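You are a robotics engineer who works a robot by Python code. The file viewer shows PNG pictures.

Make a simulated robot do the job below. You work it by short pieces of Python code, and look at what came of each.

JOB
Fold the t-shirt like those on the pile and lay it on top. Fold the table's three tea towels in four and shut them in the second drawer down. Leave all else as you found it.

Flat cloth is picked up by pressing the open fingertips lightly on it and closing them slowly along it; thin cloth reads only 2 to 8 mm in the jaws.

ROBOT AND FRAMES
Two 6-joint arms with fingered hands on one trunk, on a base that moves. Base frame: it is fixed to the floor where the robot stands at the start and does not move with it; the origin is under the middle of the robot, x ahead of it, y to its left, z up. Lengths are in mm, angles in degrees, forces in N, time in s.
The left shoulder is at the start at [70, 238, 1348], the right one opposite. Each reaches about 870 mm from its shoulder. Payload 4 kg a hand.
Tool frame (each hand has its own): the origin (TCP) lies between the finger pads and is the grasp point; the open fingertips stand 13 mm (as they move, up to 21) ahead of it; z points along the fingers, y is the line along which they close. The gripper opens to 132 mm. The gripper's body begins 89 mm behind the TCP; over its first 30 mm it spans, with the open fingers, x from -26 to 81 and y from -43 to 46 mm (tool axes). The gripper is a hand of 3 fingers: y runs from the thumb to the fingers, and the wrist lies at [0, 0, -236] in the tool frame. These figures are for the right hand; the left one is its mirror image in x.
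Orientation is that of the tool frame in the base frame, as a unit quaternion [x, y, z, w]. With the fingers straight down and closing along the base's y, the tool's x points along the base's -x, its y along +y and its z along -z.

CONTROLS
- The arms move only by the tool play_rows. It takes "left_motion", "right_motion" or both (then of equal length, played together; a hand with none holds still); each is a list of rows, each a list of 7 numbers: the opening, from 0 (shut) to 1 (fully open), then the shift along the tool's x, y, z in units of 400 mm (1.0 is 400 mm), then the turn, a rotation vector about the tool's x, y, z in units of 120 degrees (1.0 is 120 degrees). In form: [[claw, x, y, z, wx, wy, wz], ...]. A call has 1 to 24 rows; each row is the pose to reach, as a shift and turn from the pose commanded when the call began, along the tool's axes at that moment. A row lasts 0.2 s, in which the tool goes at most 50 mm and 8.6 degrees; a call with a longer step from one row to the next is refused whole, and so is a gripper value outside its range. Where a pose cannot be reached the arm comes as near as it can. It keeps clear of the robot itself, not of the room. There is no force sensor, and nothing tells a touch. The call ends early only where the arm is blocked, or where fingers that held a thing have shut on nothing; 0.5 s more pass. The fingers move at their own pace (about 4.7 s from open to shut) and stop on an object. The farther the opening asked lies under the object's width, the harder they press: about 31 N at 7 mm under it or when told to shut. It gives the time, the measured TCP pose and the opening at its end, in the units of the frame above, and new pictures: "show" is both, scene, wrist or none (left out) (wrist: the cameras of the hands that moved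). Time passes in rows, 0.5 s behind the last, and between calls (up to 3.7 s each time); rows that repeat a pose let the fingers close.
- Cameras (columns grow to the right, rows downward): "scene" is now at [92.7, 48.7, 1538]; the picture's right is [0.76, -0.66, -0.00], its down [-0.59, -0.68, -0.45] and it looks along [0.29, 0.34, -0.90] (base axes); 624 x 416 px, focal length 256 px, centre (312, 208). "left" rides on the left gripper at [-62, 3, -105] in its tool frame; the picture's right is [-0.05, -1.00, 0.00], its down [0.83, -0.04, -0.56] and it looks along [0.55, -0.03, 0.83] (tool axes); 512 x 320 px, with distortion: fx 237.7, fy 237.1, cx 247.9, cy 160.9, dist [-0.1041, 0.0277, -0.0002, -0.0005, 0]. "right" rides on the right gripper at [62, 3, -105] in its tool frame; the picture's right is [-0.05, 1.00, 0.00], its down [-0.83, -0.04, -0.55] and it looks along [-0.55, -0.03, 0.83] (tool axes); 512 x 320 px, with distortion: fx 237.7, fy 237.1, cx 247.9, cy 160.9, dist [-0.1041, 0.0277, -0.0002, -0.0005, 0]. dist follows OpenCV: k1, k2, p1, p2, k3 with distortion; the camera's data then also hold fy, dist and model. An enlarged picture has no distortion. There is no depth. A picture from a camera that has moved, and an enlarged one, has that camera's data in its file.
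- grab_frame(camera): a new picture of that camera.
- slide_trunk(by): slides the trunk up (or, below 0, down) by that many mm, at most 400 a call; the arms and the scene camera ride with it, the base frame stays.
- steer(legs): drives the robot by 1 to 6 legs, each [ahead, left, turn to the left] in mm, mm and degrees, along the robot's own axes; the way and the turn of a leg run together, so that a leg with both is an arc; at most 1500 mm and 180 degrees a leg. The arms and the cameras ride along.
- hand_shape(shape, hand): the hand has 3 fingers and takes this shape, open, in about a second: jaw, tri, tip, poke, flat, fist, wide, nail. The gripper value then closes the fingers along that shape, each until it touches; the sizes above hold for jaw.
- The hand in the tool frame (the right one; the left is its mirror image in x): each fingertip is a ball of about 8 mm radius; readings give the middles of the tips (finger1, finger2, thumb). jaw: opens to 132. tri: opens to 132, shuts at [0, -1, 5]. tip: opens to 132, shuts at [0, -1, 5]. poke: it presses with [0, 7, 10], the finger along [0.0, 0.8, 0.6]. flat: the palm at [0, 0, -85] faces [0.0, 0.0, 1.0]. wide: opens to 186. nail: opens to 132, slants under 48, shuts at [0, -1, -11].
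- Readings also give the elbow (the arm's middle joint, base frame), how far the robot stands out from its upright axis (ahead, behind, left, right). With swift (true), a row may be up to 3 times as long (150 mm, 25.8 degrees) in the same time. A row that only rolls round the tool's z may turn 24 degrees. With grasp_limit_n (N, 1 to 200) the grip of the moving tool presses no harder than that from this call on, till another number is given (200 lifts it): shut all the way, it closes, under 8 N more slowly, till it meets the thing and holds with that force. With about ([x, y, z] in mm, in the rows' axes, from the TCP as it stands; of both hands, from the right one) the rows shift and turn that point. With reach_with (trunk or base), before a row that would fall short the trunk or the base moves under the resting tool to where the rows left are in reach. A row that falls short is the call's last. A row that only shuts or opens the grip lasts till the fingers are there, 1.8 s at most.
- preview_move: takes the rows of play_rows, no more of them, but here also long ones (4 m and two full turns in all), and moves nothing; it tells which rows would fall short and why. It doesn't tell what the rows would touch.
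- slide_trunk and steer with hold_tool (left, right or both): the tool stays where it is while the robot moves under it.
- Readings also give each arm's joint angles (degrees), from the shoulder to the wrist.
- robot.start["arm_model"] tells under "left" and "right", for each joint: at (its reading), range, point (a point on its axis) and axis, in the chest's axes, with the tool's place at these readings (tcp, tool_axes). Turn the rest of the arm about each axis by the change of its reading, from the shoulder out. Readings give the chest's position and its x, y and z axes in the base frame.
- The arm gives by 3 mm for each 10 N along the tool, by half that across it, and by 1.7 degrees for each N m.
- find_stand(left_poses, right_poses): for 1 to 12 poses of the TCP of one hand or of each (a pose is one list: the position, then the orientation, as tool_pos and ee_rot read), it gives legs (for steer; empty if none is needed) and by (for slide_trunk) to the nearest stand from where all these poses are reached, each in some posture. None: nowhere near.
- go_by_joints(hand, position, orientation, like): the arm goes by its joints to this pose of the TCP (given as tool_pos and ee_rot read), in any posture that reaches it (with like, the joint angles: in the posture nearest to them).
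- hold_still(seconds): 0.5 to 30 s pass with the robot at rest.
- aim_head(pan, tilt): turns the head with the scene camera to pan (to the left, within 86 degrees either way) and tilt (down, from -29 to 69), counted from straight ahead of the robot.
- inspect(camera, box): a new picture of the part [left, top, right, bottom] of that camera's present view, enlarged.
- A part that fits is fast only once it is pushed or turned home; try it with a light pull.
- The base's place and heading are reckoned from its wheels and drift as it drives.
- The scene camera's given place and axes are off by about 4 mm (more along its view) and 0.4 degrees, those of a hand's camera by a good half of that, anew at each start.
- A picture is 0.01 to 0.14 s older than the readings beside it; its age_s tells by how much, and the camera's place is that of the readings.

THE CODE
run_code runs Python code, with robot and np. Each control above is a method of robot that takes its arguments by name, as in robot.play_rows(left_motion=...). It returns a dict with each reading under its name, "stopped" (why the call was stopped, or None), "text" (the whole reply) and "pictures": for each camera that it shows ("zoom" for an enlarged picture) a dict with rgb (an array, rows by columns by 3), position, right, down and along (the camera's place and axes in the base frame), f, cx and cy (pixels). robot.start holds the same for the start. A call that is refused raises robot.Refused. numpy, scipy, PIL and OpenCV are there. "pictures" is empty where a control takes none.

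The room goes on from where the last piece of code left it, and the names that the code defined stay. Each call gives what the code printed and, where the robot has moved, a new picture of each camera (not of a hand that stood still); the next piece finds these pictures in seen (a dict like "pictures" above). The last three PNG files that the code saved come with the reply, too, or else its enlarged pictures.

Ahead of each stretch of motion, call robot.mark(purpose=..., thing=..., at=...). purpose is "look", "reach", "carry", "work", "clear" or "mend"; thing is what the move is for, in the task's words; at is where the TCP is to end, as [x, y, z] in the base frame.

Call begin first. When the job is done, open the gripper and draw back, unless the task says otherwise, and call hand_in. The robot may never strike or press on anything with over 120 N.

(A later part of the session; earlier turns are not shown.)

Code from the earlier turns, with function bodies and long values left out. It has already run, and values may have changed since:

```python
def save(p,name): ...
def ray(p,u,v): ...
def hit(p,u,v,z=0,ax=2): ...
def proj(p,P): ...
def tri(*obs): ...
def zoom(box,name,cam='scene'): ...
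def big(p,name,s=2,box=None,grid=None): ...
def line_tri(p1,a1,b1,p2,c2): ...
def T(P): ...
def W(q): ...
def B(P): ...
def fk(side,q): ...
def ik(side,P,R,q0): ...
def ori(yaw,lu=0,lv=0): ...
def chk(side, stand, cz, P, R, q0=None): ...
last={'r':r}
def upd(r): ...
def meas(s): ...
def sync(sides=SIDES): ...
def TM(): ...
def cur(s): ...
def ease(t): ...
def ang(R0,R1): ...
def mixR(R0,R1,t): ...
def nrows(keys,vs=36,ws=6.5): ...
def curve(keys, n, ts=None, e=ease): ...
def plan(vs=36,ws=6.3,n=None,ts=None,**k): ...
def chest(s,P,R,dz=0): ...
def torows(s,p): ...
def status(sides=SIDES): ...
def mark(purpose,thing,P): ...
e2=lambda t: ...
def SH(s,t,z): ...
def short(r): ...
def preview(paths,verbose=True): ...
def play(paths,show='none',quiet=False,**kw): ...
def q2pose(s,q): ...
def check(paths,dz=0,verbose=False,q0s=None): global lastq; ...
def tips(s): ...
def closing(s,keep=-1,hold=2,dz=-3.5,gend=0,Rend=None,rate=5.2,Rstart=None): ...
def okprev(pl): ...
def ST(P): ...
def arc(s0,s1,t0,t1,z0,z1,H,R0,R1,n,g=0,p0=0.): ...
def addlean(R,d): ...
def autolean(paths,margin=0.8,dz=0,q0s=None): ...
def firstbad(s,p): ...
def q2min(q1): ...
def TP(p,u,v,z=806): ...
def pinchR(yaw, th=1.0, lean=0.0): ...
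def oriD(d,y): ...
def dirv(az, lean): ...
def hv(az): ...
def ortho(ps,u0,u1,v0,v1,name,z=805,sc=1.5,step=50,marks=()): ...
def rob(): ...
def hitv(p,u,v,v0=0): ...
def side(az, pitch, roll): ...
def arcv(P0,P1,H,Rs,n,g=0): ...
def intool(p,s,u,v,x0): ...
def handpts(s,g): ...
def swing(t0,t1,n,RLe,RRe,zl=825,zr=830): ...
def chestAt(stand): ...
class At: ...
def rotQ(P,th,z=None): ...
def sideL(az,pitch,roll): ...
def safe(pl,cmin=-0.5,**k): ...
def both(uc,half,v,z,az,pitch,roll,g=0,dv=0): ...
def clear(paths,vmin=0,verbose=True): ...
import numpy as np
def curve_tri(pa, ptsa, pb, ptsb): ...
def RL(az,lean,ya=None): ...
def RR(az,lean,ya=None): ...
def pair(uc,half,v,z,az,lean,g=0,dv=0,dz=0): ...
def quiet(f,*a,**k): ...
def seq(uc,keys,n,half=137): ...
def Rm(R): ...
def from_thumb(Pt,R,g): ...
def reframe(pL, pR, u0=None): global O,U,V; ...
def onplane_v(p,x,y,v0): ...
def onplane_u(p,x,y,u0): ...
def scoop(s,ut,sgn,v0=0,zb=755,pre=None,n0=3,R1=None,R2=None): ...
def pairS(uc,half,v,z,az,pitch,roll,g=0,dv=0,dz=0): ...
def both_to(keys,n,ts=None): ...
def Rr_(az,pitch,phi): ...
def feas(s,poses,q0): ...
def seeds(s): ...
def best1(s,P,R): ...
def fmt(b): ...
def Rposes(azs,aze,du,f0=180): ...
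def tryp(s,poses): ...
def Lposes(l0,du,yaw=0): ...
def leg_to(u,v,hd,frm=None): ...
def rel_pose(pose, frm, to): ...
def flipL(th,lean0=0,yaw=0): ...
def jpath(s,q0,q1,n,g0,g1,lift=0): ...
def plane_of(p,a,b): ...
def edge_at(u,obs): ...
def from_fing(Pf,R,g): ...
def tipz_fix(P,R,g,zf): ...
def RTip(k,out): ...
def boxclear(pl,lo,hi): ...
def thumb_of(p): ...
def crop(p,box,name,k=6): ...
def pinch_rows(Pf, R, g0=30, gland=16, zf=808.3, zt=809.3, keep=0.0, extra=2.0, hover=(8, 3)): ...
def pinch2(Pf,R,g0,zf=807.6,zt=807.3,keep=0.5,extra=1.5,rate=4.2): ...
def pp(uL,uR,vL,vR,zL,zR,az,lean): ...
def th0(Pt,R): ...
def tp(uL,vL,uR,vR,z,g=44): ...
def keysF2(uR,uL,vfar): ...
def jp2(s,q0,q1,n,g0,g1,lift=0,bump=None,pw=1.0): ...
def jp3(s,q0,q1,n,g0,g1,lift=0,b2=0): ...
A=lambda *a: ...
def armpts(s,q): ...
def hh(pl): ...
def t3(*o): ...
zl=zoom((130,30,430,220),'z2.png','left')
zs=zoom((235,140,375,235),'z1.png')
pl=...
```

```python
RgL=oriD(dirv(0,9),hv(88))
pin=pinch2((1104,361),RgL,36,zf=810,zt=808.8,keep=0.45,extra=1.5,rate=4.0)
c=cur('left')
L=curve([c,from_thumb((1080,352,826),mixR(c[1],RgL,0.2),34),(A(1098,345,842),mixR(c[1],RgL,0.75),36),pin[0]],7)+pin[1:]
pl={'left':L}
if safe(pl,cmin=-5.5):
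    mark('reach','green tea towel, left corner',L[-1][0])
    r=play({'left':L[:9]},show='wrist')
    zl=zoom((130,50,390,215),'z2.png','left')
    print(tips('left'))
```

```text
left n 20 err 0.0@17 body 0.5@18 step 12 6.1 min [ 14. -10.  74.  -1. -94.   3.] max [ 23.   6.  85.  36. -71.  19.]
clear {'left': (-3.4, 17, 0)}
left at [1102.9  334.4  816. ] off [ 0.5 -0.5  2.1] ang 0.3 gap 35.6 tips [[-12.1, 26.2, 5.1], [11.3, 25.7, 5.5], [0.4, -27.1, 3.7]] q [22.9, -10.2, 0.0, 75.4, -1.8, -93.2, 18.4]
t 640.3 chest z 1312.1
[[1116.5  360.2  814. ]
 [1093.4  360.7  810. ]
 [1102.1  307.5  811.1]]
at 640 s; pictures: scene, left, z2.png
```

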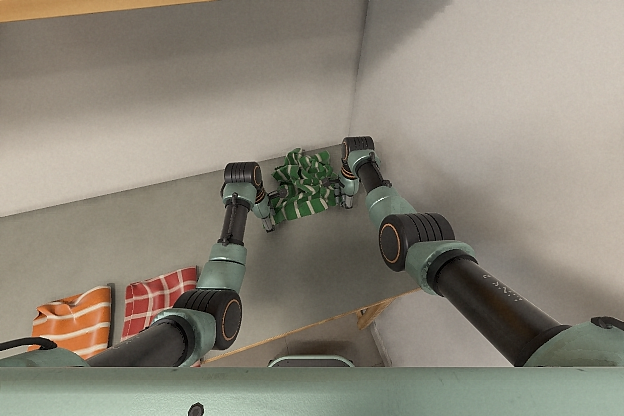

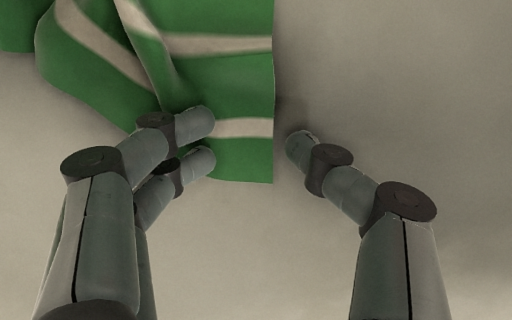

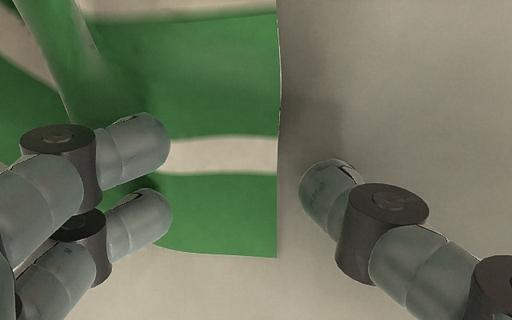

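```python
r=play({'left':L[9:]},show='wrist',grasp_limit_n=14)
zl=zoom((130,50,390,215),'z2.png','left')
print(tips('left'))
```

```text
left at [1102.2  334.7  814.5] off [-0.1  1.7  1.4] ang 0.6 gap 2.4 tips [[-12.4, 3.8, 3.1], [12.2, 7.0, 2.6], [0.2, -1.7, 0.0]] q [22.5, -10.1, 0.0, 75.7, -1.9, -92.8, 18.2]
t 643.2 chest z 1312.0
[[1115.1  338.1  813.6]
 [1090.8  342.4  810.4]
 [1101.9  333.   814.4]]
at 643 s; pictures: scene, left, z2.png
```

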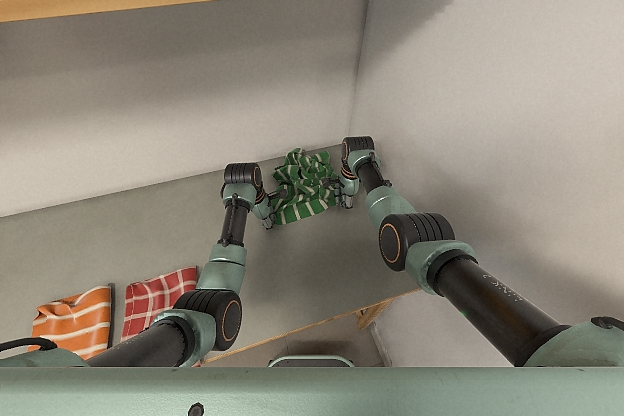

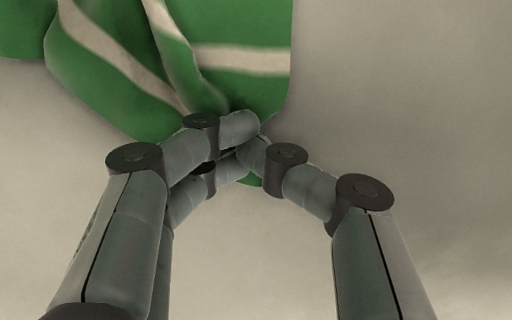

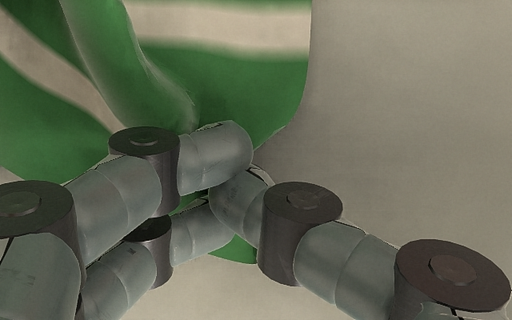

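```python
zl=zoom((195,100,305,195),'z2.png','left')
zs=zoom((250,190,310,240),'z1.png')
zr=zoom((200,0,330,80),'z3.png','right')
```

```text
at 643 s; pictures: z2.png, z1.png, z3.png
```

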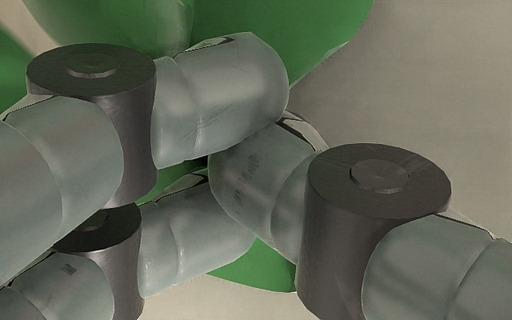

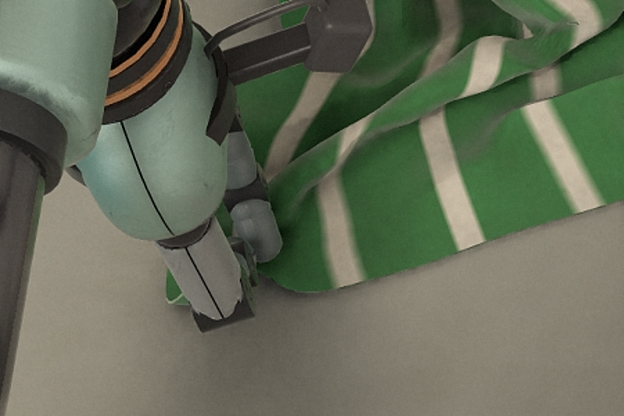

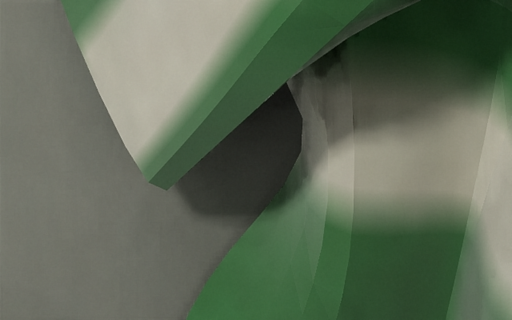

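```python
c=cur('left')
L=[(c[0]+A(0,0,8),c[1],4),(c[0]+A(-1,-1,17),c[1],9)]
L+=curve([L[-1],(c[0]+A(-6,-4,32),c[1],42)],6,e=lambda t:t)
mark('mend','green tea towel, left corner',L[-1][0])
if safe({'left':L},cmin=-2):
    r=play({'left':L},show='wrist')
    zl=zoom((150,20,390,180),'z2.png','left')
    zs=zoom((250,185,330,240),'z1.png')
```

```text
left n 8 err 0.0@1 body -0.0@7 step 9 0.0 min [ 22. -10.  76.  -2. -99.  18.] max [ 23. -10.  82.  -1. -94.  18.]
clear {'left': (4.7, 0, 0)}
left at [1096.2  328.9  843.8] off [-0.  -0.1 -1.3] ang 0.3 gap 40.0 tips [[-12.4, 28.8, 6.0], [12.6, 28.6, 5.1], [-0.5, -29.7, 3.6]] q [21.8, -10.4, 0.0, 82.1, -2.1, -98.8, 18.1]
t 645.3 chest z 1312.0
at 645 s; pictures: scene, left, z2.png, z1.png
```

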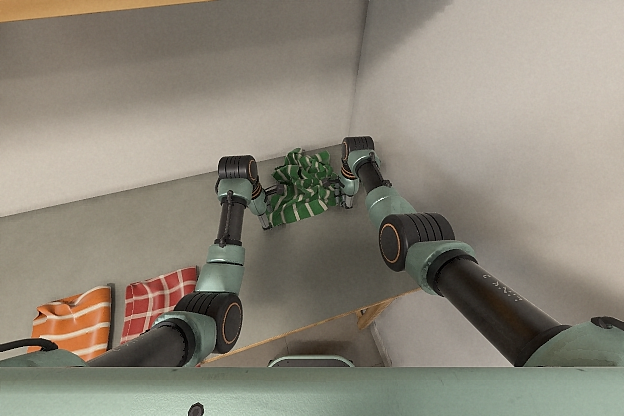

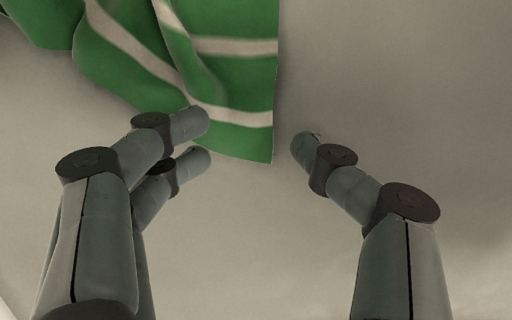

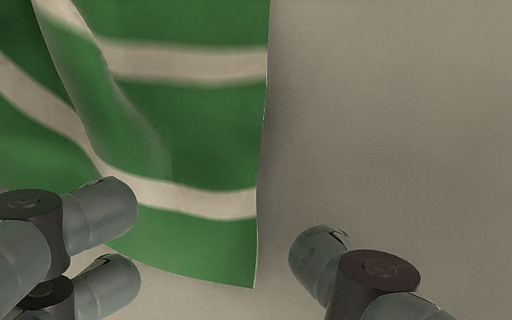

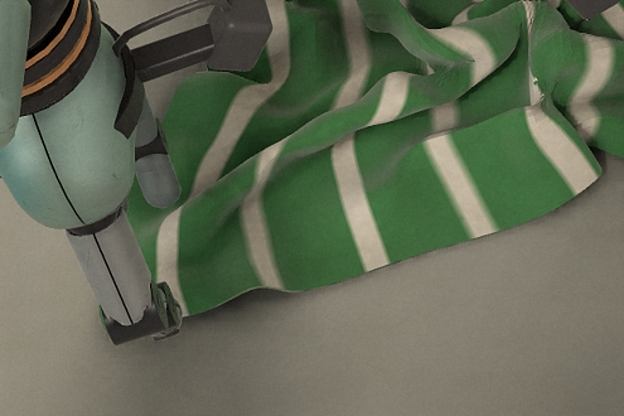

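```python
print('tip',TP(zl,253,289,804),'hem',TP(zl,257,205,807),TP(zl,268,65,810),'left edge',TP(zl,180,275,804),TP(zl,108,243,804))
RgL=oriD(dirv(0,10),hv(88))
pin=pinch2((1102,356),RgL,42,zf=808.6,zt=814.5)
L=curve([cur('left'),pin[0]],4)+pin[1:3]+[pin[2]]*2
c=cur('right')
Rr=curve([c,(A(1348,326,832),mixR(c[1],RR(72,45),0.2),0),(A(1345,295,856),mixR(c[1],RR(72,45),0.65),0),(A(1338,262,866),RR(72,45),0)],8)
pl={'left':L,'right':Rr}
print(safe(pl,cmin=-5.5),hh(pl))
def sim_leg(lg,poses,n=10):
    u0,v0,h0=rob(); out=[]
    for i in range(1,n+1):
        t=i/n; th=np.radians(lg[2])*t
        Vm=np.eye(2) if abs(th)<1e-6 else np.array([[np.sin(th),-(1-np.cos(th))],[1-np.cos(th),np.sin(th)]])/th
        x=Vm@np.array(lg[:2])*t; a=np.radians(h0); f=np.array([-np.sin(a),np.cos(a)]); l=np.array([-np.cos(a),-np.sin(a)])
        p=np.array([u0,v0])+x[0]*f+x[1]*l; to=(p[0],p[1],h0+lg[2]*t)
        out.append([rel_pose(q,(u0,v0,h0),to) for q in poses])
    return out
lg=[float(x) for x in leg_to(1084,-530,0)]; print(lg)
sm=sim_leg(lg,[L[-1],Rr[-1]])
print([np.round(a[0][:2]) for a,b in sm]);print([np.round(b[0][:2]) for a,b in sm]); clear({'right':[b for a,b in sm]})
```

```text
tip [1068.8  313.1  804. ] hem [1102.2  313.8  807. ] [1145.2  313.3  810. ] left edge [1073.7  340.9  804. ] [1085.8  367.3  804. ]
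left n 8 err 0.0@2 body 0.8@0 step 7 2.1 min [ 23. -10.  69.  -0. -99.  19.] max [ 27.  -8.  80.   4. -98.  20.]
right n 8 err 0.0@5 body 0.2@3 step 14 6.6 min [  1. -11.  46.  -3. -86. -22.] max [ 41.  -5. 102.  22. -66.  -8.]
clear {'left': (-3.5, 7, 0), 'right': (6.1, 0, 1)}
True 112.2
[-287.0799712716905, -66.9475521252398, 17.34931744128187]
[array([1081.,  299.]), array([1063.,  270.]), array([1046.,  240.]), array([1030.,  210.]), array([1015.,  180.]), array([1001.,  149.]), array([987., 117.]), array([975.,  85.]), array([963.,  53.]), array([953.,  21.])]
[array([1321.,  241.]), array([1305.,  219.]), array([1289.,  197.]), array([1274.,  174.]), array([1260.,  151.]), array([1246.,  127.]), array([1233.,  103.]), array([1221.,   79.]), array([1210.,   54.]), array([1199.,   29.])]
clear {'right': (19.6, 0, 'shelf/wall', 13)}
at 645 s; pictures: scene
```

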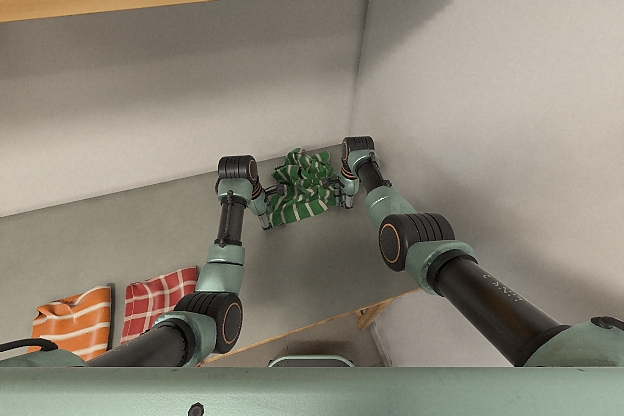

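```python
pin=pinch2((1099,350),RgL,42,zf=809.0,zt=814.5)
L=curve([cur('left'),pin[0]],5)+pin[1:3]+[pin[2]]
pl={'left':L,'right':Rr}
if safe(pl,cmin=-5.5):
    mark('work','green tea towel, near edge to the table front',(950,20,815))
    r=play(pl,show='wrist')
    print(tips('left'))
```

```text
left n 8 err 0.0@2 body 0.5@0 step 7 1.7 min [  23.  -10.   72.   -1. -100.   19.] max [ 25.  -8.  81.   4. -98.  20.]
right n 8 err 0.0@5 body 0.2@3 step 14 6.6 min [  1. -11.  46.  -3. -86. -22.] max [ 41.  -5. 102.  22. -66.  -8.]
clear {'left': (-3.1, 7, 0), 'right': (6.1, 0, 1)}
left at [1097.8  322.3  818.4] off [0.7 0.8 2.3] ang 0.5 gap 40.0 tips [[-12.4, 28.8, 6.0], [11.4, 27.6, 5.1], [-0.5, -29.7, 3.6]] q [25.2, -8.2, 0.0, 72.6, 3.3, -98.4, 19.6]
right at [1337.8  262.3  865.2] off [-0.2  0.3 -0.8] ang 0.4 gap 0.8 tips [[12.2, 7.4, 4.1], [-11.9, 5.0, 3.5], [-0.3, -4.2, 1.8]] q [1.3, -5.1, 0.0, 101.4, 21.8, -66.6, -21.6]
t 647.9 chest z 1312.0
[[1112.1  350.3  812.6]
 [1088.4  349.7  809.5]
 [1097.9  292.4  817. ]]
at 648 s; pictures: scene, right, left
```

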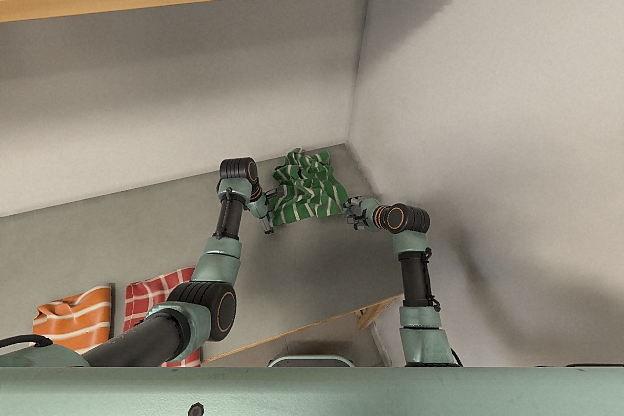

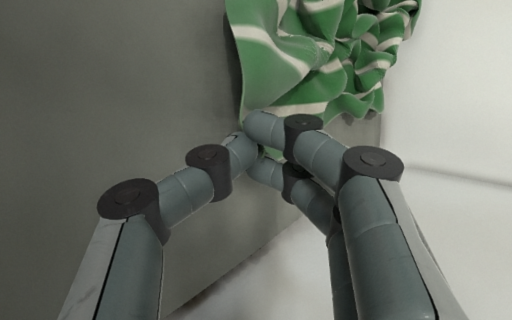

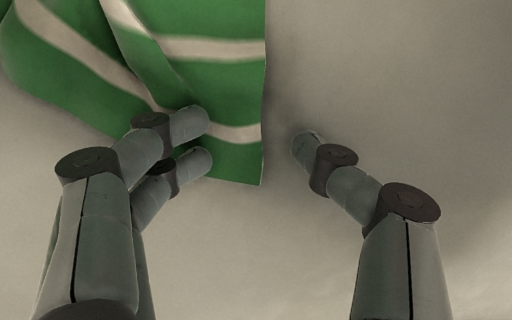

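```python
zr=zoom((195,80,325,175),'z3.png','right')
zs=zoom((255,175,375,245),'z1.png')
zl=zoom((150,20,390,190),'z2.png','left')
```

```text
at 648 s; pictures: z3.png, z1.png, z2.png
```

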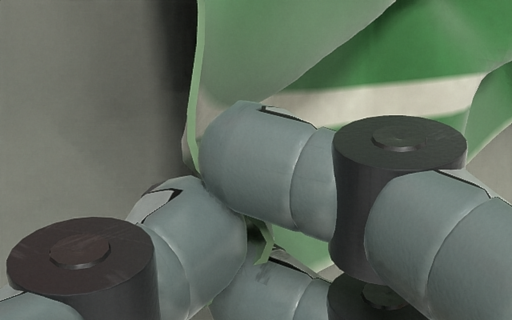

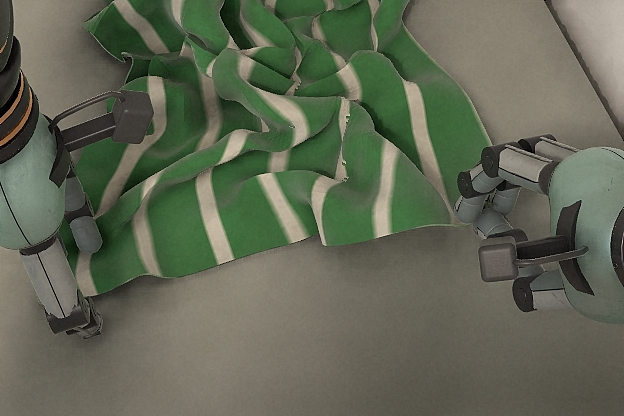

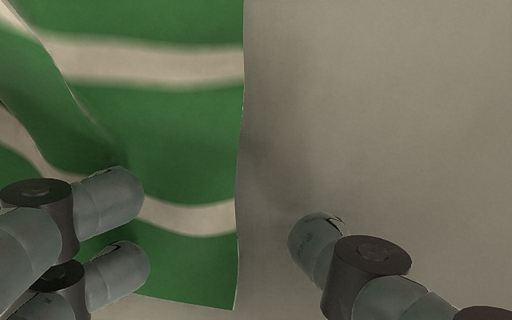

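```python
lg=[float(x) for x in leg_to(1084,-522,0)]; print(lg)
r=upd(robot.steer(legs=[lg])); sync(); print(r['stopped'],rob()); status()
print(tips('left'))
```

```text
[-279.04098747919323, -65.73034360090057, 17.34931744128187]
None (np.float64(1083.3743330426453), np.float64(-522.754101151882), np.float64(-0.24931744128184619))
left at [953.6  17.3 816.8] off [0. 0. 0.] ang 0.0 gap 40.0 tips [[-11.9, 30.5, 4.7], [12.1, 23.4, 3.6], [-0.5, -29.7, 3.6]] q [25.1, -8.1, 0.0, 72.3, 3.5, -98.5, 19.6]
right at [1199.8   32.6  865.4] off [0. 0. 0.] ang 0.0 gap 0.4 tips [[12.4, 5.4, 4.5], [-11.9, 5.0, 3.5], [-0.3, -4.2, 1.8]] q [1.2, -5.2, 0.0, 101.5, 21.8, -66.3, -21.8]
t 650.6 chest z 1312.0
[[957.8  49.7 811.8]
 [936.7  36.4 809.4]
 [962.6 -11.3 815.7]]
at 651 s; pictures: scene, right, left
```

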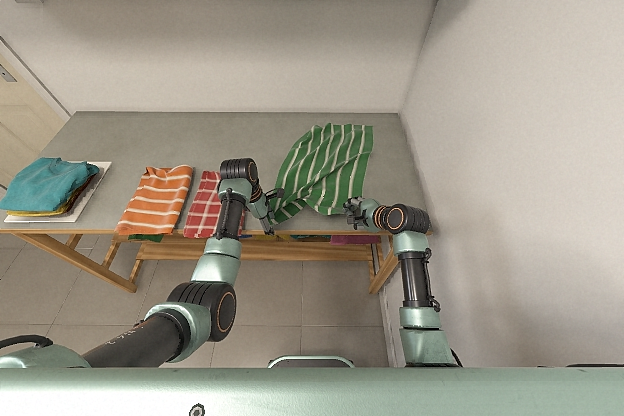

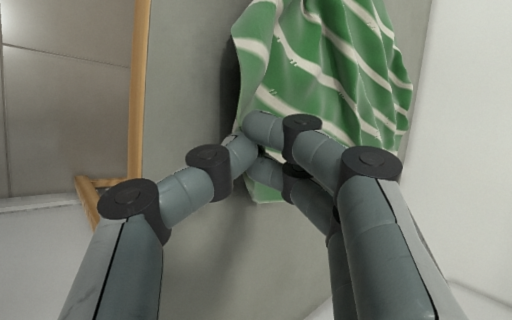

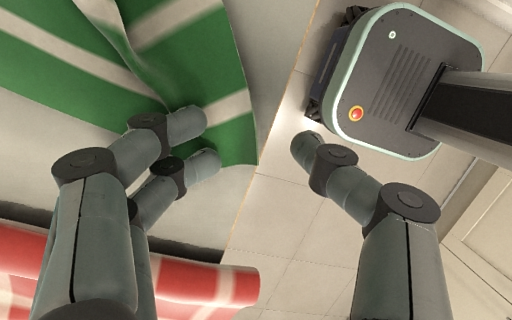

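```python
ps=seen['scene'];pl_=seen['left'];pr_=seen['right']
zs=zoom((255,115,405,240),'z1.png')
zr=zoom((180,60,370,220),'z3.png','right')
zl=zoom((130,40,350,200),'z2.png','left')
```

```text
at 651 s; pictures: z1.png, z3.png, z2.png
```

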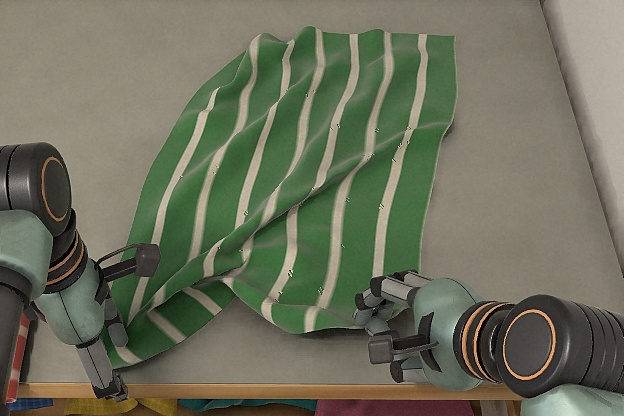

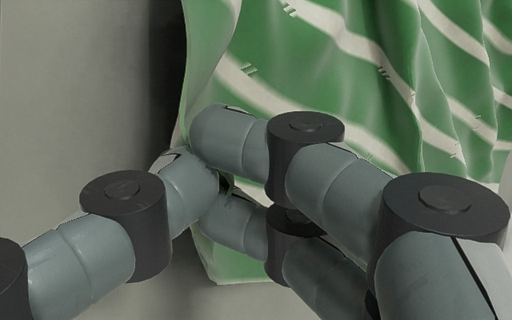

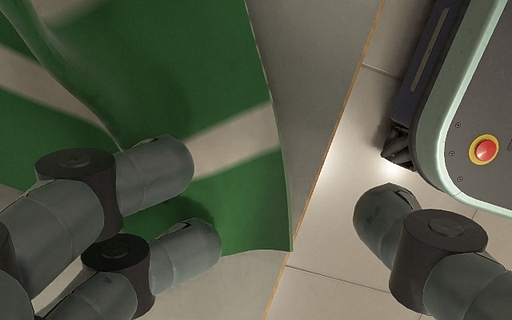

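```python
print('tip',TP(zl,292,250,804),'hem',[TP(zl,x,y,807) for x,y in [(284,175),(273,110),(247,5)]],'left edge',TP(zl,225,255,804),TP(pl_,0,197,804))
print('table edge',TP(zl,266,318,802),TP(zl,384,3,802),TP(pl_,222,262,802),'right cam',TP(pr_,141,100,802),TP(pr_,141,175,802))
print('red crease',TP(pl_,259,275,815),TP(pl_,30,229,815))
print('far right corner',TP(zs,455,35,804),'scene edge',TP(zs,200,384,802),TP(zs,480,383,802))
```

```text
tip [941.3   5.2 804. ] hem [array([963.8,  15.8, 807. ]), array([979.7,  24.2, 807. ]), array([1001.1,   37.8,  807. ])] left edge [934.1  24.6 804. ] [876.4 152.6 804. ]
table edge [914.3   4.9 802. ] [1013.     4.6  802. ] [857.6   4.5 802. ] right cam [1178.9   -1.3  802. ] [1226.4    0.   802. ]
red crease [864.5 -20.6 815. ] [867.  127.9 815. ]
far right corner [1349.   528.3  804. ] scene edge [1033.9    6.5  802. ] [1302.2    7.4  802. ]
at 651 s; pictures: none, as the robot has not moved
```

```python
def Rtl(t,le,yaz,sg=1):
    t_,l_=np.radians(t),np.radians(le); Z=A(0,0,1)
    y=np.cos(t_)*A(*hv(yaz))+np.sin(t_)*Z; z0=np.sin(t_)*A(*hv(yaz))-np.cos(t_)*Z
    return oriD(np.cos(l_)*z0+np.sin(l_)*A(*hv(yaz-90*sg)),y)
c=cur('left'); print(c[0]+c[1]@A(0,28,5), ang(c[1],Rtl(-5.5,10,105)))
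def fL(u,v,zo,t,le,yaz,g): return from_fing((u,v,zo+12*np.sin(np.radians(le))*np.cos(np.radians(t))),Rtl(t,le,yaz),g)
L=curve([c,fL(945,26,807.6,6,12,101,40),fL(944,7,807.6,22,14,96,40)],6)
# keep the outer fingertip's height even along the slide
L=[(P+A(0,0,807.6-(P+R@A(12,g/2+8,5))[2]),R,g) for P,R,g in L]
print([np.round(P+R@A(12,g/2+8,5),1) for P,R,g in L]); print([np.round(thumb_of(p)) for p in L])
pl={'left':L}; print(safe(pl,cmin=-5.5),boxclear(pl,(660,-25,795),(870,260,835)))
```

```text
[947.2  44.1 809.7] 1.0308831379321957
[array([934.8,  36. , 807.6]), array([933.8,  28.2, 807.6]), array([933.1,  20.8, 807.6]), array([932.5,  14.4, 807.6]), array([932.3,   9.6, 807.6]), array([932.3,   6.9, 807.6])]
[array([960., -18., 812.]), array([957., -26., 808.]), array([954., -33., 803.]), array([952., -39., 797.]), array([950., -44., 793.]), array([949., -46., 790.])]
left n 6 err 0.0@3 body -0.5@4 step 9 5.8 min [ -1. -10.  77.   1. -97.   1.] max [ 22.  -8. 100.   3. -76.  18.]
clear {'left': (-2.4, 0, 0)}
True {'left': 41.1}
at 651 s; pictures: scene
```

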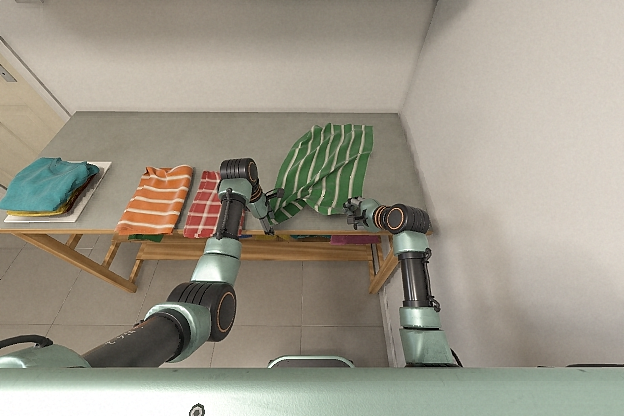

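```python
L=curve([c,fL(941,26,807.6,6,12,101,40),fL(937,6,807.6,22,15,96,40)],6)
L=[(P+A(0,0,807.6-(P+R@A(12,g/2+8,5))[2]),R,g) for P,R,g in L]
if safe({'left':L},cmin=-5.5):
    r=play({'left':L},show='wrist')
    zl=zoom((130,60,350,220),'z2.png','left'); zs=zoom((245,190,325,250),'z1.png'); print(tips('left'))
```

```text
left n 6 err 0.0@3 body 0.9@2 step 10 5.9 min [ -1.  -8.  77.   2. -97.   1.] max [ 22.  -8. 100.   6. -77.  17.]
clear {'left': (-2.4, 0, 0)}
left at [938.1 -20.5 805.7] off [-0.5  1.3  1.2] ang 0.3 gap 40.8 tips [[-12.0, 28.8, 5.1], [11.8, 30.0, 5.9], [-0.5, -29.7, 3.6]] q [-0.8, -8.0, 0.0, 100.6, 5.3, -76.7, 1.0]
t 652.3 chest z 1312.0
[[948.2   8.1 814.9]
 [925.2   9.5 809. ]
 [942.1 -46.4 791.4]]
at 652 s; pictures: scene, left, z2.png, z1.png
```

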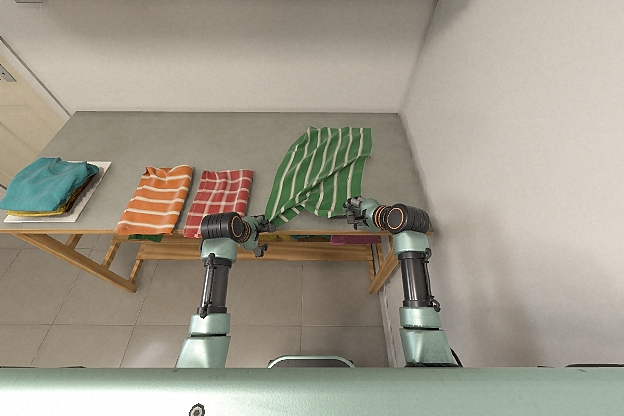

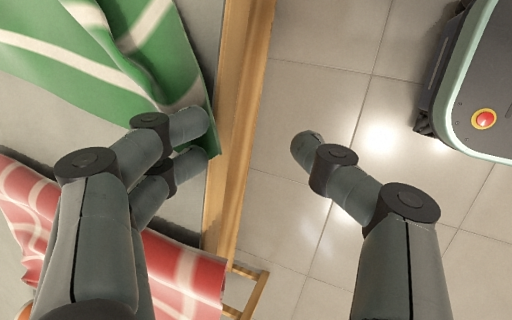

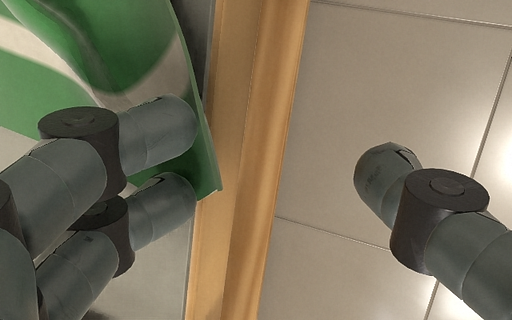

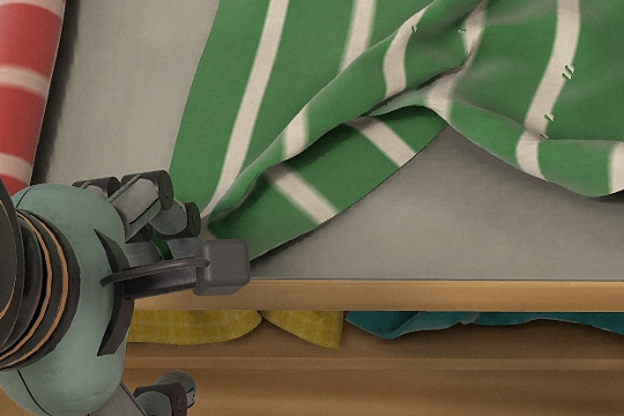

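```python
print('tip',TP(zl,222,190,803),'hem',[TP(zl,x,y,805) for x,y in [(200,95),(187,45),(170,0)]],'edge',TP(zl,196,205,802),TP(zl,186,318,802),TP(zl,204,98,802))
pl_=seen['left']; print('left edge',[TP(pl_,x,y,804) for x,y in [(0,70),(60,97),(125,127)]])
zs=zoom((255,115,405,240),'z1.png')
```

```text
tip [930.   -4.6 803. ] hem [array([955.8,   4.1, 805. ]), array([968. ,   9.3, 805. ]), array([978.3,  15.3, 805. ])] edge [922.6   3.9 802. ] [881.6   3.8 802. ] [954.7   4.5 802. ]
left edge [array([950.8, 220. , 804. ]), array([939.9, 136.2, 804. ]), array([930.6,  67.4, 804. ])]
at 652 s; pictures: z1.png
```

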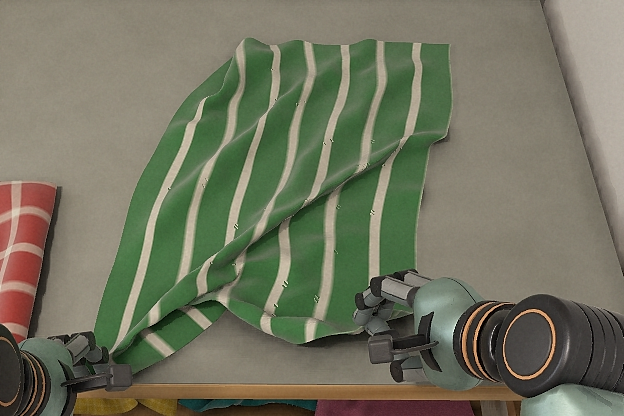

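```python
def fo(u,v,z,t,le,yaz,g):
    R=Rtl(t,le,yaz); return (A(u,v,z)-R@A(12,g/2+8,5),R,g)
c=cur('left')
L=curve([c,fo(928,14,820,22,16,92,40),fo(941,40,820,21,17,86,40),fo(942,44,812,21,17,85,40)],5)+[fo(942,44,807,21,17,85,40)]
L+=curve([L[-1],fo(941,8,807,24,17,85,40)],6)
c=cur('right')
Rr=curve([c,(A(1222,-22,862),c[1],0)],len(L))
pl={'left':L,'right':Rr}
print([np.round(thumb_of(p)) for p in L])
if safe(pl,cmin=-5.5):
    r=play(pl,show='wrist')
    zl=zoom((130,60,350,220),'z2.png','left'); zs=zoom((255,115,405,245),'z1.png'); print(tips('left'))
```

```text
[array([942., -45., 797.]), array([941., -39., 803.]), array([945., -28., 803.]), array([948., -16., 804.]), array([948., -12., 796.]), array([948., -12., 791.]), array([948., -16., 790.]), array([948., -22., 790.]), array([948., -29., 789.]), array([948., -36., 789.]), array([948., -42., 788.]), array([947., -47., 788.])]
left n 12 err 0.0@2 body 2.4@0 step 13 3.1 min [ -0.  -7.  90.   8. -81. -10.] max [  9.  -4. 101.  15. -77.  -0.]
right n 12 err 0.0@6 body 4.2@0 step 6 0.0 min [ -8.  -5. 102.  22. -66. -22.] max [  1.  -1. 111.  26. -66. -21.]
clear {'left': (-2.8, 9, 0), 'right': (45.0, 6, 2)}
left at [948.3 -19.5 804.7] off [-0.2  2.2  1.5] ang 0.4 gap 40.8 tips [[-12.0, 28.8, 5.1], [12.1, 29.8, 5.5], [-0.5, -29.7, 3.6]] q [0.2, -4.6, 0.0, 98.6, 15.2, -76.8, -10.3]
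right at [1222.2  -21.3  862.3] off [0.2 0.7 0.3] ang 0.0 gap 0.4 tips [[12.4, 5.4, 4.5], [-11.9, 5.0, 3.5], [-0.3, -4.2, 1.8]] q [-8.5, -0.8, 0.0, 111.1, 25.9, -65.9, -21.1]
t 655.4 chest z 1312.0
[[963.6   6.  815.4]
 [941.1  12.1 809. ]
 [947.5 -45.2 789.4]]
at 656 s; pictures: scene, right, left, z2.png, z1.png
```

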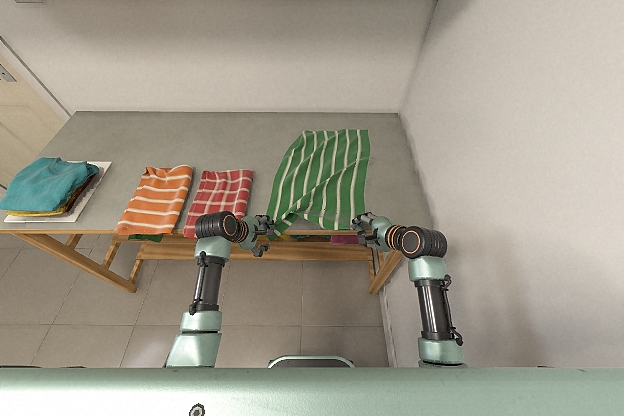

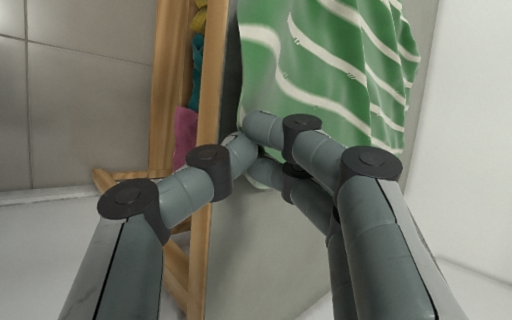

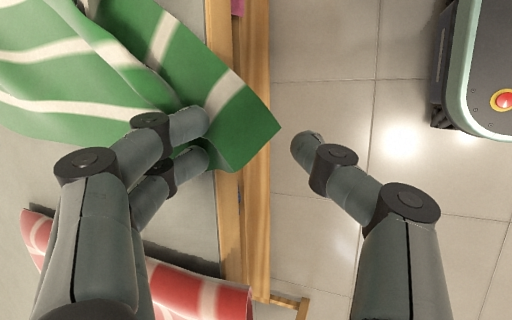

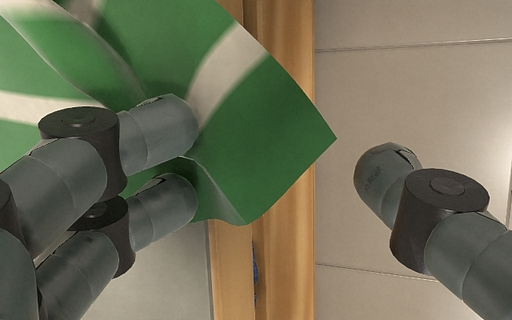

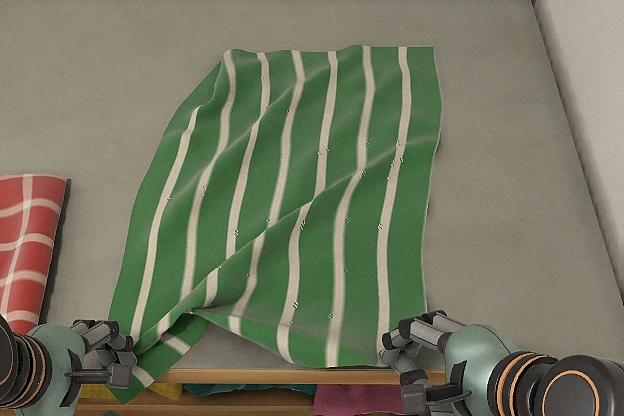

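```python
print('tip',t3((zl,337,138),(zs,122,405)),[TP(zl,337,138,z) for z in (790,800,810)],[TP(zs,122,405,z) for z in (790,800,810)])
print('kink',[TP(zl,247,224,z) for z in (803,810)], 'stripe at hem',t3((zl,256,40),(zs,149,386)),TP(zl,256,40,804))
```

```text
tip (array([959.8, -41.7, 819.1]), array([1.3, 1.3])) [array([957.6, -33.2, 790. ]), array([958.8, -36. , 800. ]), array([960. , -38.8, 810. ])] [array([953.3, -26.9, 790. ]), array([955.1, -32.1, 800. ]), array([956.9, -37.2, 810. ])]
kink [array([934.2, -10.4, 803. ]), array([936.6, -14.1, 810. ])] stripe at hem (array([982.4, -22.2, 818.8]), array([0.7, 0.7])) [983.6 -16.  804. ]
at 656 s; pictures: none, as the robot has not moved
```

```python
L=[fo(941+1*k,8-4*k,807.2+2.5*k,24+8*min(1,1.5*k),17,85,40*(1-k)) for k in np.arange(1,9)/8]; L+=[L[-1]]*2
print([np.round(thumb_of(p)) for p in L])
if safe({'left':L},cmin=-5.5):
    mark('reach','green tea towel, left corner',L[-1][0])
    r=play({'left':L},show='wrist',grasp_limit_n=14)
    zl=zoom((150,70,350,210),'z2.png','left'); print(tips('left'))
```

```text
[array([948., -42., 789.]), array([949., -38., 790.]), array([949., -33., 792.]), array([950., -29., 794.]), array([950., -25., 796.]), array([951., -21., 799.]), array([951., -17., 802.]), array([952., -14., 804.]), array([952., -14., 804.]), array([952., -14., 804.])]
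left n 10 err 0.0@5 body 4.5@8 step 2 1.5 min [ -3.  -5.  99.  15. -75. -14.] max [ -0.  -5. 100.  17. -68. -11.]
clear {'left': (-2.3, 0, 0)}
left at [950.8  -7.9 812.4] off [-0.2  0.1 -0.1] ang 0.3 gap 8.0 tips [[-12.1, 9.0, 2.7], [11.5, 9.0, 4.6], [-0.3, -6.8, 1.3]] q [-2.4, -5.0, 0.0, 100.3, 16.2, -68.9, -13.2]
t 658.1 chest z 1311.9
[[963.8  -1.8 817.9]
 [942.2   4.7 810.6]
 [951.  -13.1 807.8]]
at 658 s; pictures: scene, left, z2.png
```

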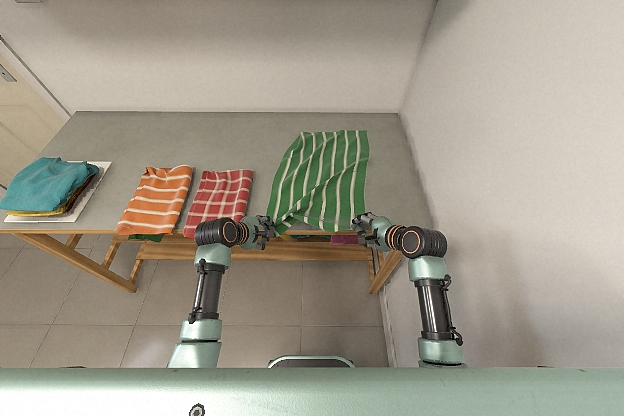

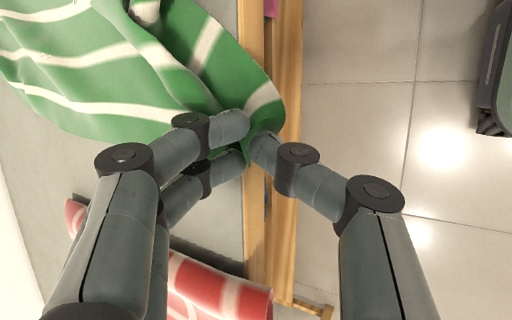

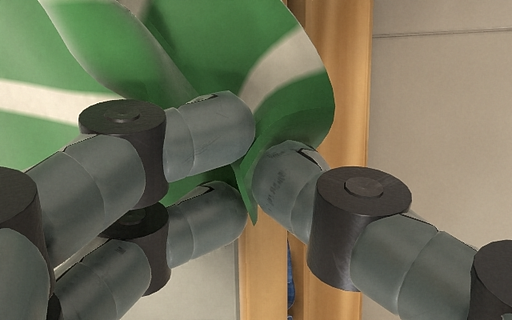

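```python
print({k:v for k,v in last['r'].items() if 'stand' in k or 'out' in k})
uc=1084
for ah in (300,340,380,430):
    for az,le in ((58,54),(65,45),(70,35)):
        Lp_,Rp_=pair(uc,165,rob()[1]+ah,890,az,le)
        print(ah,az,le,round(feas('left',[Lp_],last['r']['left_joint angles'])[0],1),round(feas('right',[Rp_],last['r']['right_joint angles'])[0],1),end=' | ')
    print()
for cz_ in (1312,1370,1430):
    with At((uc,-255,0,cz_)):
        o=[]
        for v,z,az,le in [(175,950,65,45),(400,945,65,50),(470,900,65,55),(270,1048,58,54),(130,960,58,54),(0,825,58,54)]:
            Lp_,Rp_=pair(uc,165,v,z,az,le); o.append(round(tryp('left',[Lp_]),1))
        print(cz_,o)
```

```text
{"left joints allow a turn about the tool's z of": [150.0, -180.0], 'stands out': [550.0, 270.0, 300.0, 290.0]}
300 58 54 7.9 7.9 | 300 65 45 2.8 2.8 | 300 70 35 -9.1 -9.7 | 
340 58 54 10.4 10.4 | 340 65 45 5.7 5.7 | 340 70 35 -6.4 -7.0 | 
380 58 54 13.8 13.8 | 380 65 45 8.4 7.9 | 380 70 35 -3.7 -4.3 | 
430 58 54 19.3 18.9 | 430 65 45 8.6 8.2 | 430 70 35 -0.9 -1.4 | 
1312 [np.float64(6.6), np.float64(10.2), np.float64(12.3), np.float64(13.6), np.float64(2.3), np.float64(8.2)]
1370 [np.float64(8.7), np.float64(10.1), np.float64(12.6), np.float64(19.2), np.float64(12.1), np.float64(14.1)]
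1430 [np.float64(8.8), np.float64(10.0), np.float64(13.2), np.float64(17.6), np.float64(18.2), np.float64(14.4)]
at 658 s; pictures: none, as the robot has not moved
```

```python
print('counter edge',[np.round(T((x,y,900))) for x,y in [(350,100),(350,400),(380,-100)]])
K=pair(1084,165,rob()[1]+405,900,62,50)
cL=cur('left');cR=cur('right')
keys=[((A(946,-22,838),mixR(cL[1],K[0][1],0.3),0),(A(1228,-38,870),mixR(cR[1],K[1][1],0.3),0)),K]
pl=both_to(keys,8)
if safe(pl,cmin=-1):
    mark('work','green tea towel, spread and let hang',K[1][0])
    r=play(pl,show='wrist'); print(boxclear(pl,(660,-25,795),(870,260,835)))
```

```text
counter edge [array([ 1001., -1217.,   900.]), array([ 1299., -1244.,   900.]), array([  799., -1228.,   900.])]
left n 8 err 0.0@0 body 4.9@0 step 23 3.1 min [-31.  -4. 103.  18. -68. -12.] max [ -4.   6. 132.  27. -55.  -0.]
right n 8 err 0.0@4 body 8.5@0 step 18 2.6 min [-31.  -1. 112.  26. -65. -19.] max [-10.   5. 132.  27. -56.  -1.]
clear {'left': (11.5, 0, 0), 'right': (54.0, 0, 2)}
left at [ 919.  -117.6  899.6] off [-0.   0.1 -0.4] ang 0.2 gap 3.6 tips [[-12.3, 7.8, 4.4], [11.5, 7.8, 4.5], [0.6, -5.6, 2.7]] q [-30.7, 5.4, 0.0, 131.6, 27.3, -55.7, -0.5]
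right at [1248.7 -117.6  899.7] off [-0.3  0.2 -0.3] ang 0.2 gap 0.4 tips [[12.4, 5.4, 4.5], [-11.9, 5.0, 3.5], [-0.3, -4.2, 1.8]] q [-30.6, 5.2, 0.0, 131.6, 27.2, -55.6, -0.8]
t 660.3 chest z 1311.9
{'left': 51.7, 'right': 333.8}
at 661 s; pictures: scene, right, left
```

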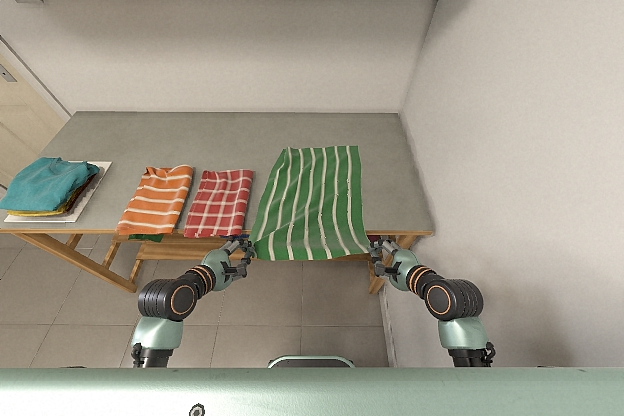

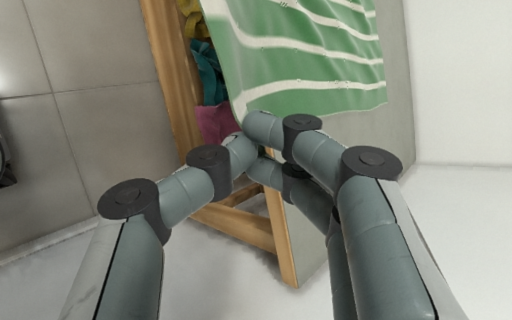

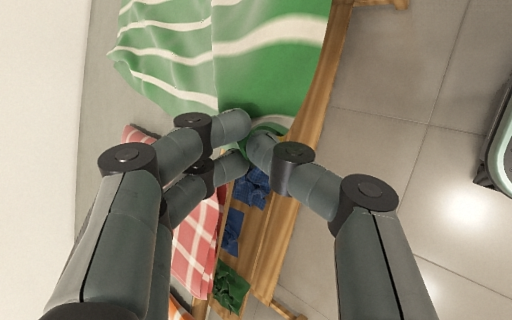

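```python
zr=zoom((215,105,300,180),'z3.png','right')
zs=zoom((230,135,400,285),'z1.png')
zq=zoom((355,225,405,270),'z2.png')
```

```text
at 661 s; pictures: z3.png, z1.png, z2.png
```

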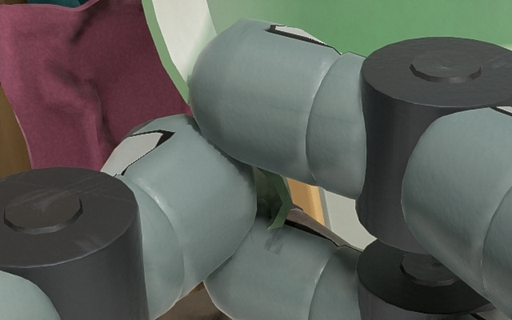

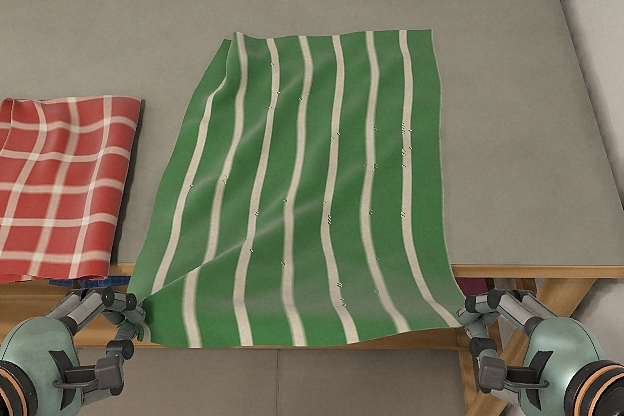

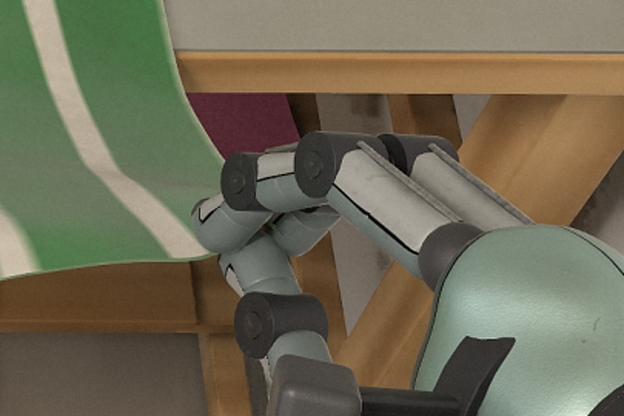

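```python
u0,v0,h0=rob()
lg=[float(x) for x in leg_to(1084,-770,0)]; print(lg)
r=upd(robot.steer(legs=[lg])); sync(); print(r['stopped'],rob()); status()
```

```text
[-247.24414745248794, -1.163600137278238, 0.24931744128184619]
None (np.float64(1088.0667389047303), np.float64(-765.7023288203), np.float64(0.05068255871816518))
left at [ 916.7 -360.4  900.2] off [0. 0. 0.] ang 0.0 gap 3.6 tips [[-12.3, 7.8, 4.4], [11.5, 7.8, 4.5], [0.6, -5.6, 2.7]] q [-30.7, 5.8, 0.0, 131.7, 27.4, -55.6, -0.3]
right at [1247.1 -358.2  900.3] off [0. 0. 0.] ang 0.0 gap 0.4 tips [[12.4, 5.4, 4.5], [-11.9, 5.0, 3.5], [-0.3, -4.2, 1.8]] q [-30.7, 5.2, 0.0, 131.6, 27.2, -55.6, -0.8]
t 662.9 chest z 1312.0
at 663 s; pictures: scene, right, left
```

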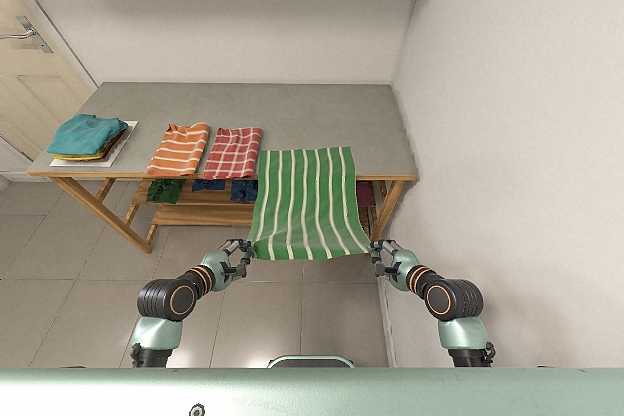

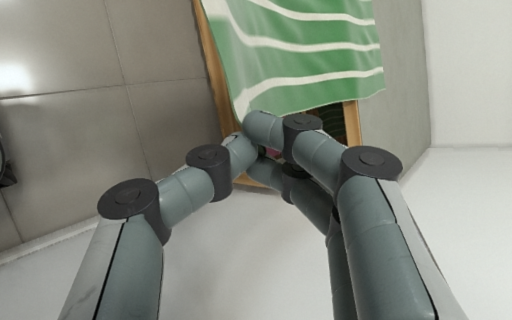

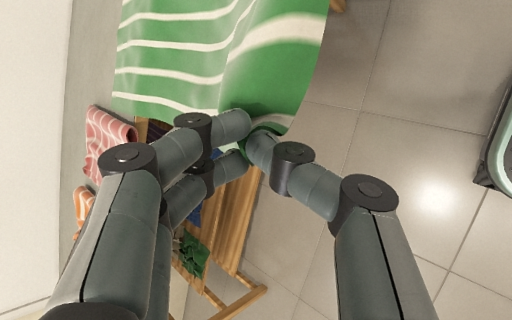

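```python
K=pair(1083,165,rob()[1]+320,890,60,54)
pl=both_to([K],5)
if safe(pl):
    r=play(pl,show='wrist')
```

```text
left n 5 err 0.0@3 body 16.2@0 step 21 1.3 min [-50.   7. 132.  29. -53.  -5.] max [-33.  12. 135.  38. -37.  -0.]
right n 5 err 0.0@3 body 14.9@0 step 22 1.3 min [-50.   6. 132.  28. -53.  -6.] max [-34.  11. 135.  37. -37.  -1.]
clear {'left': (366.4, 0, 0), 'right': (53.5, 4, 'shelf/wall', 13)}
left at [ 918.  -444.4  889.4] off [ 0.   1.3 -0.6] ang 0.3 gap 3.6 tips [[-12.3, 7.8, 4.4], [11.5, 7.8, 4.5], [0.6, -5.6, 2.7]] q [-50.0, 11.5, 0.0, 135.1, 38.0, -36.6, -5.9]
right at [1248.  -444.7  889.3] off [ 0.   1.  -0.7] ang 0.1 gap 0.4 tips [[12.4, 5.4, 4.5], [-11.9, 5.0, 3.5], [-0.3, -4.2, 1.8]] q [-50.5, 10.8, 0.0, 135.3, 37.5, -36.4, -5.7]
t 665.2 chest z 1311.9
at 666 s; pictures: scene, right, left
```

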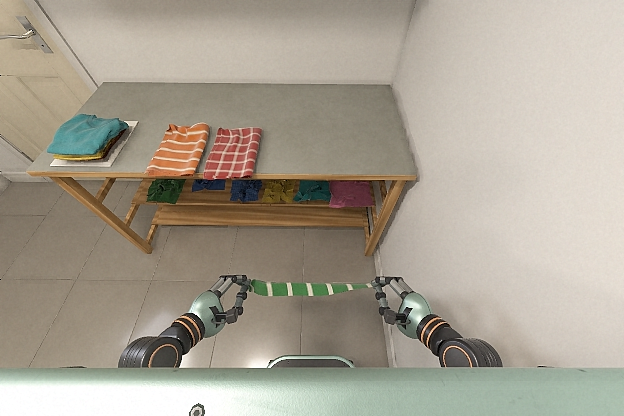

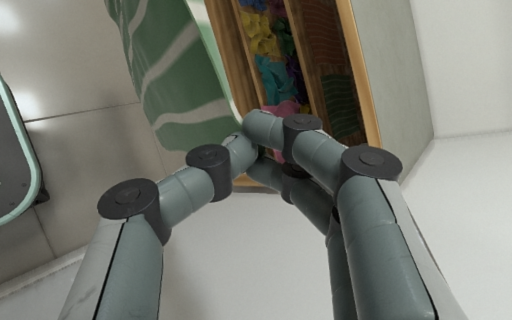

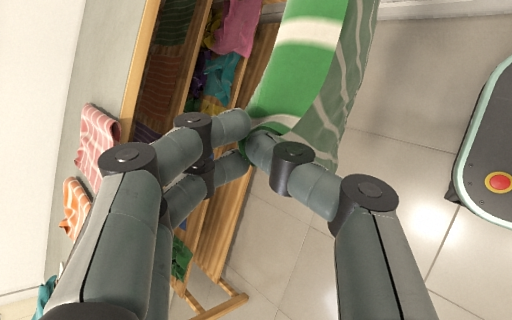

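```python
ps=seen['scene']
zs=zoom((215,255,405,325),'z1.png')
zl=zoom((190,0,390,190),'z2.png','left')
zc=zoom((10,150,60,190),'z3.png'); zd=zoom((390,155,440,195),'z4.png')
```

```text
at 672 s; pictures: z2.png, z3.png, z4.png
```

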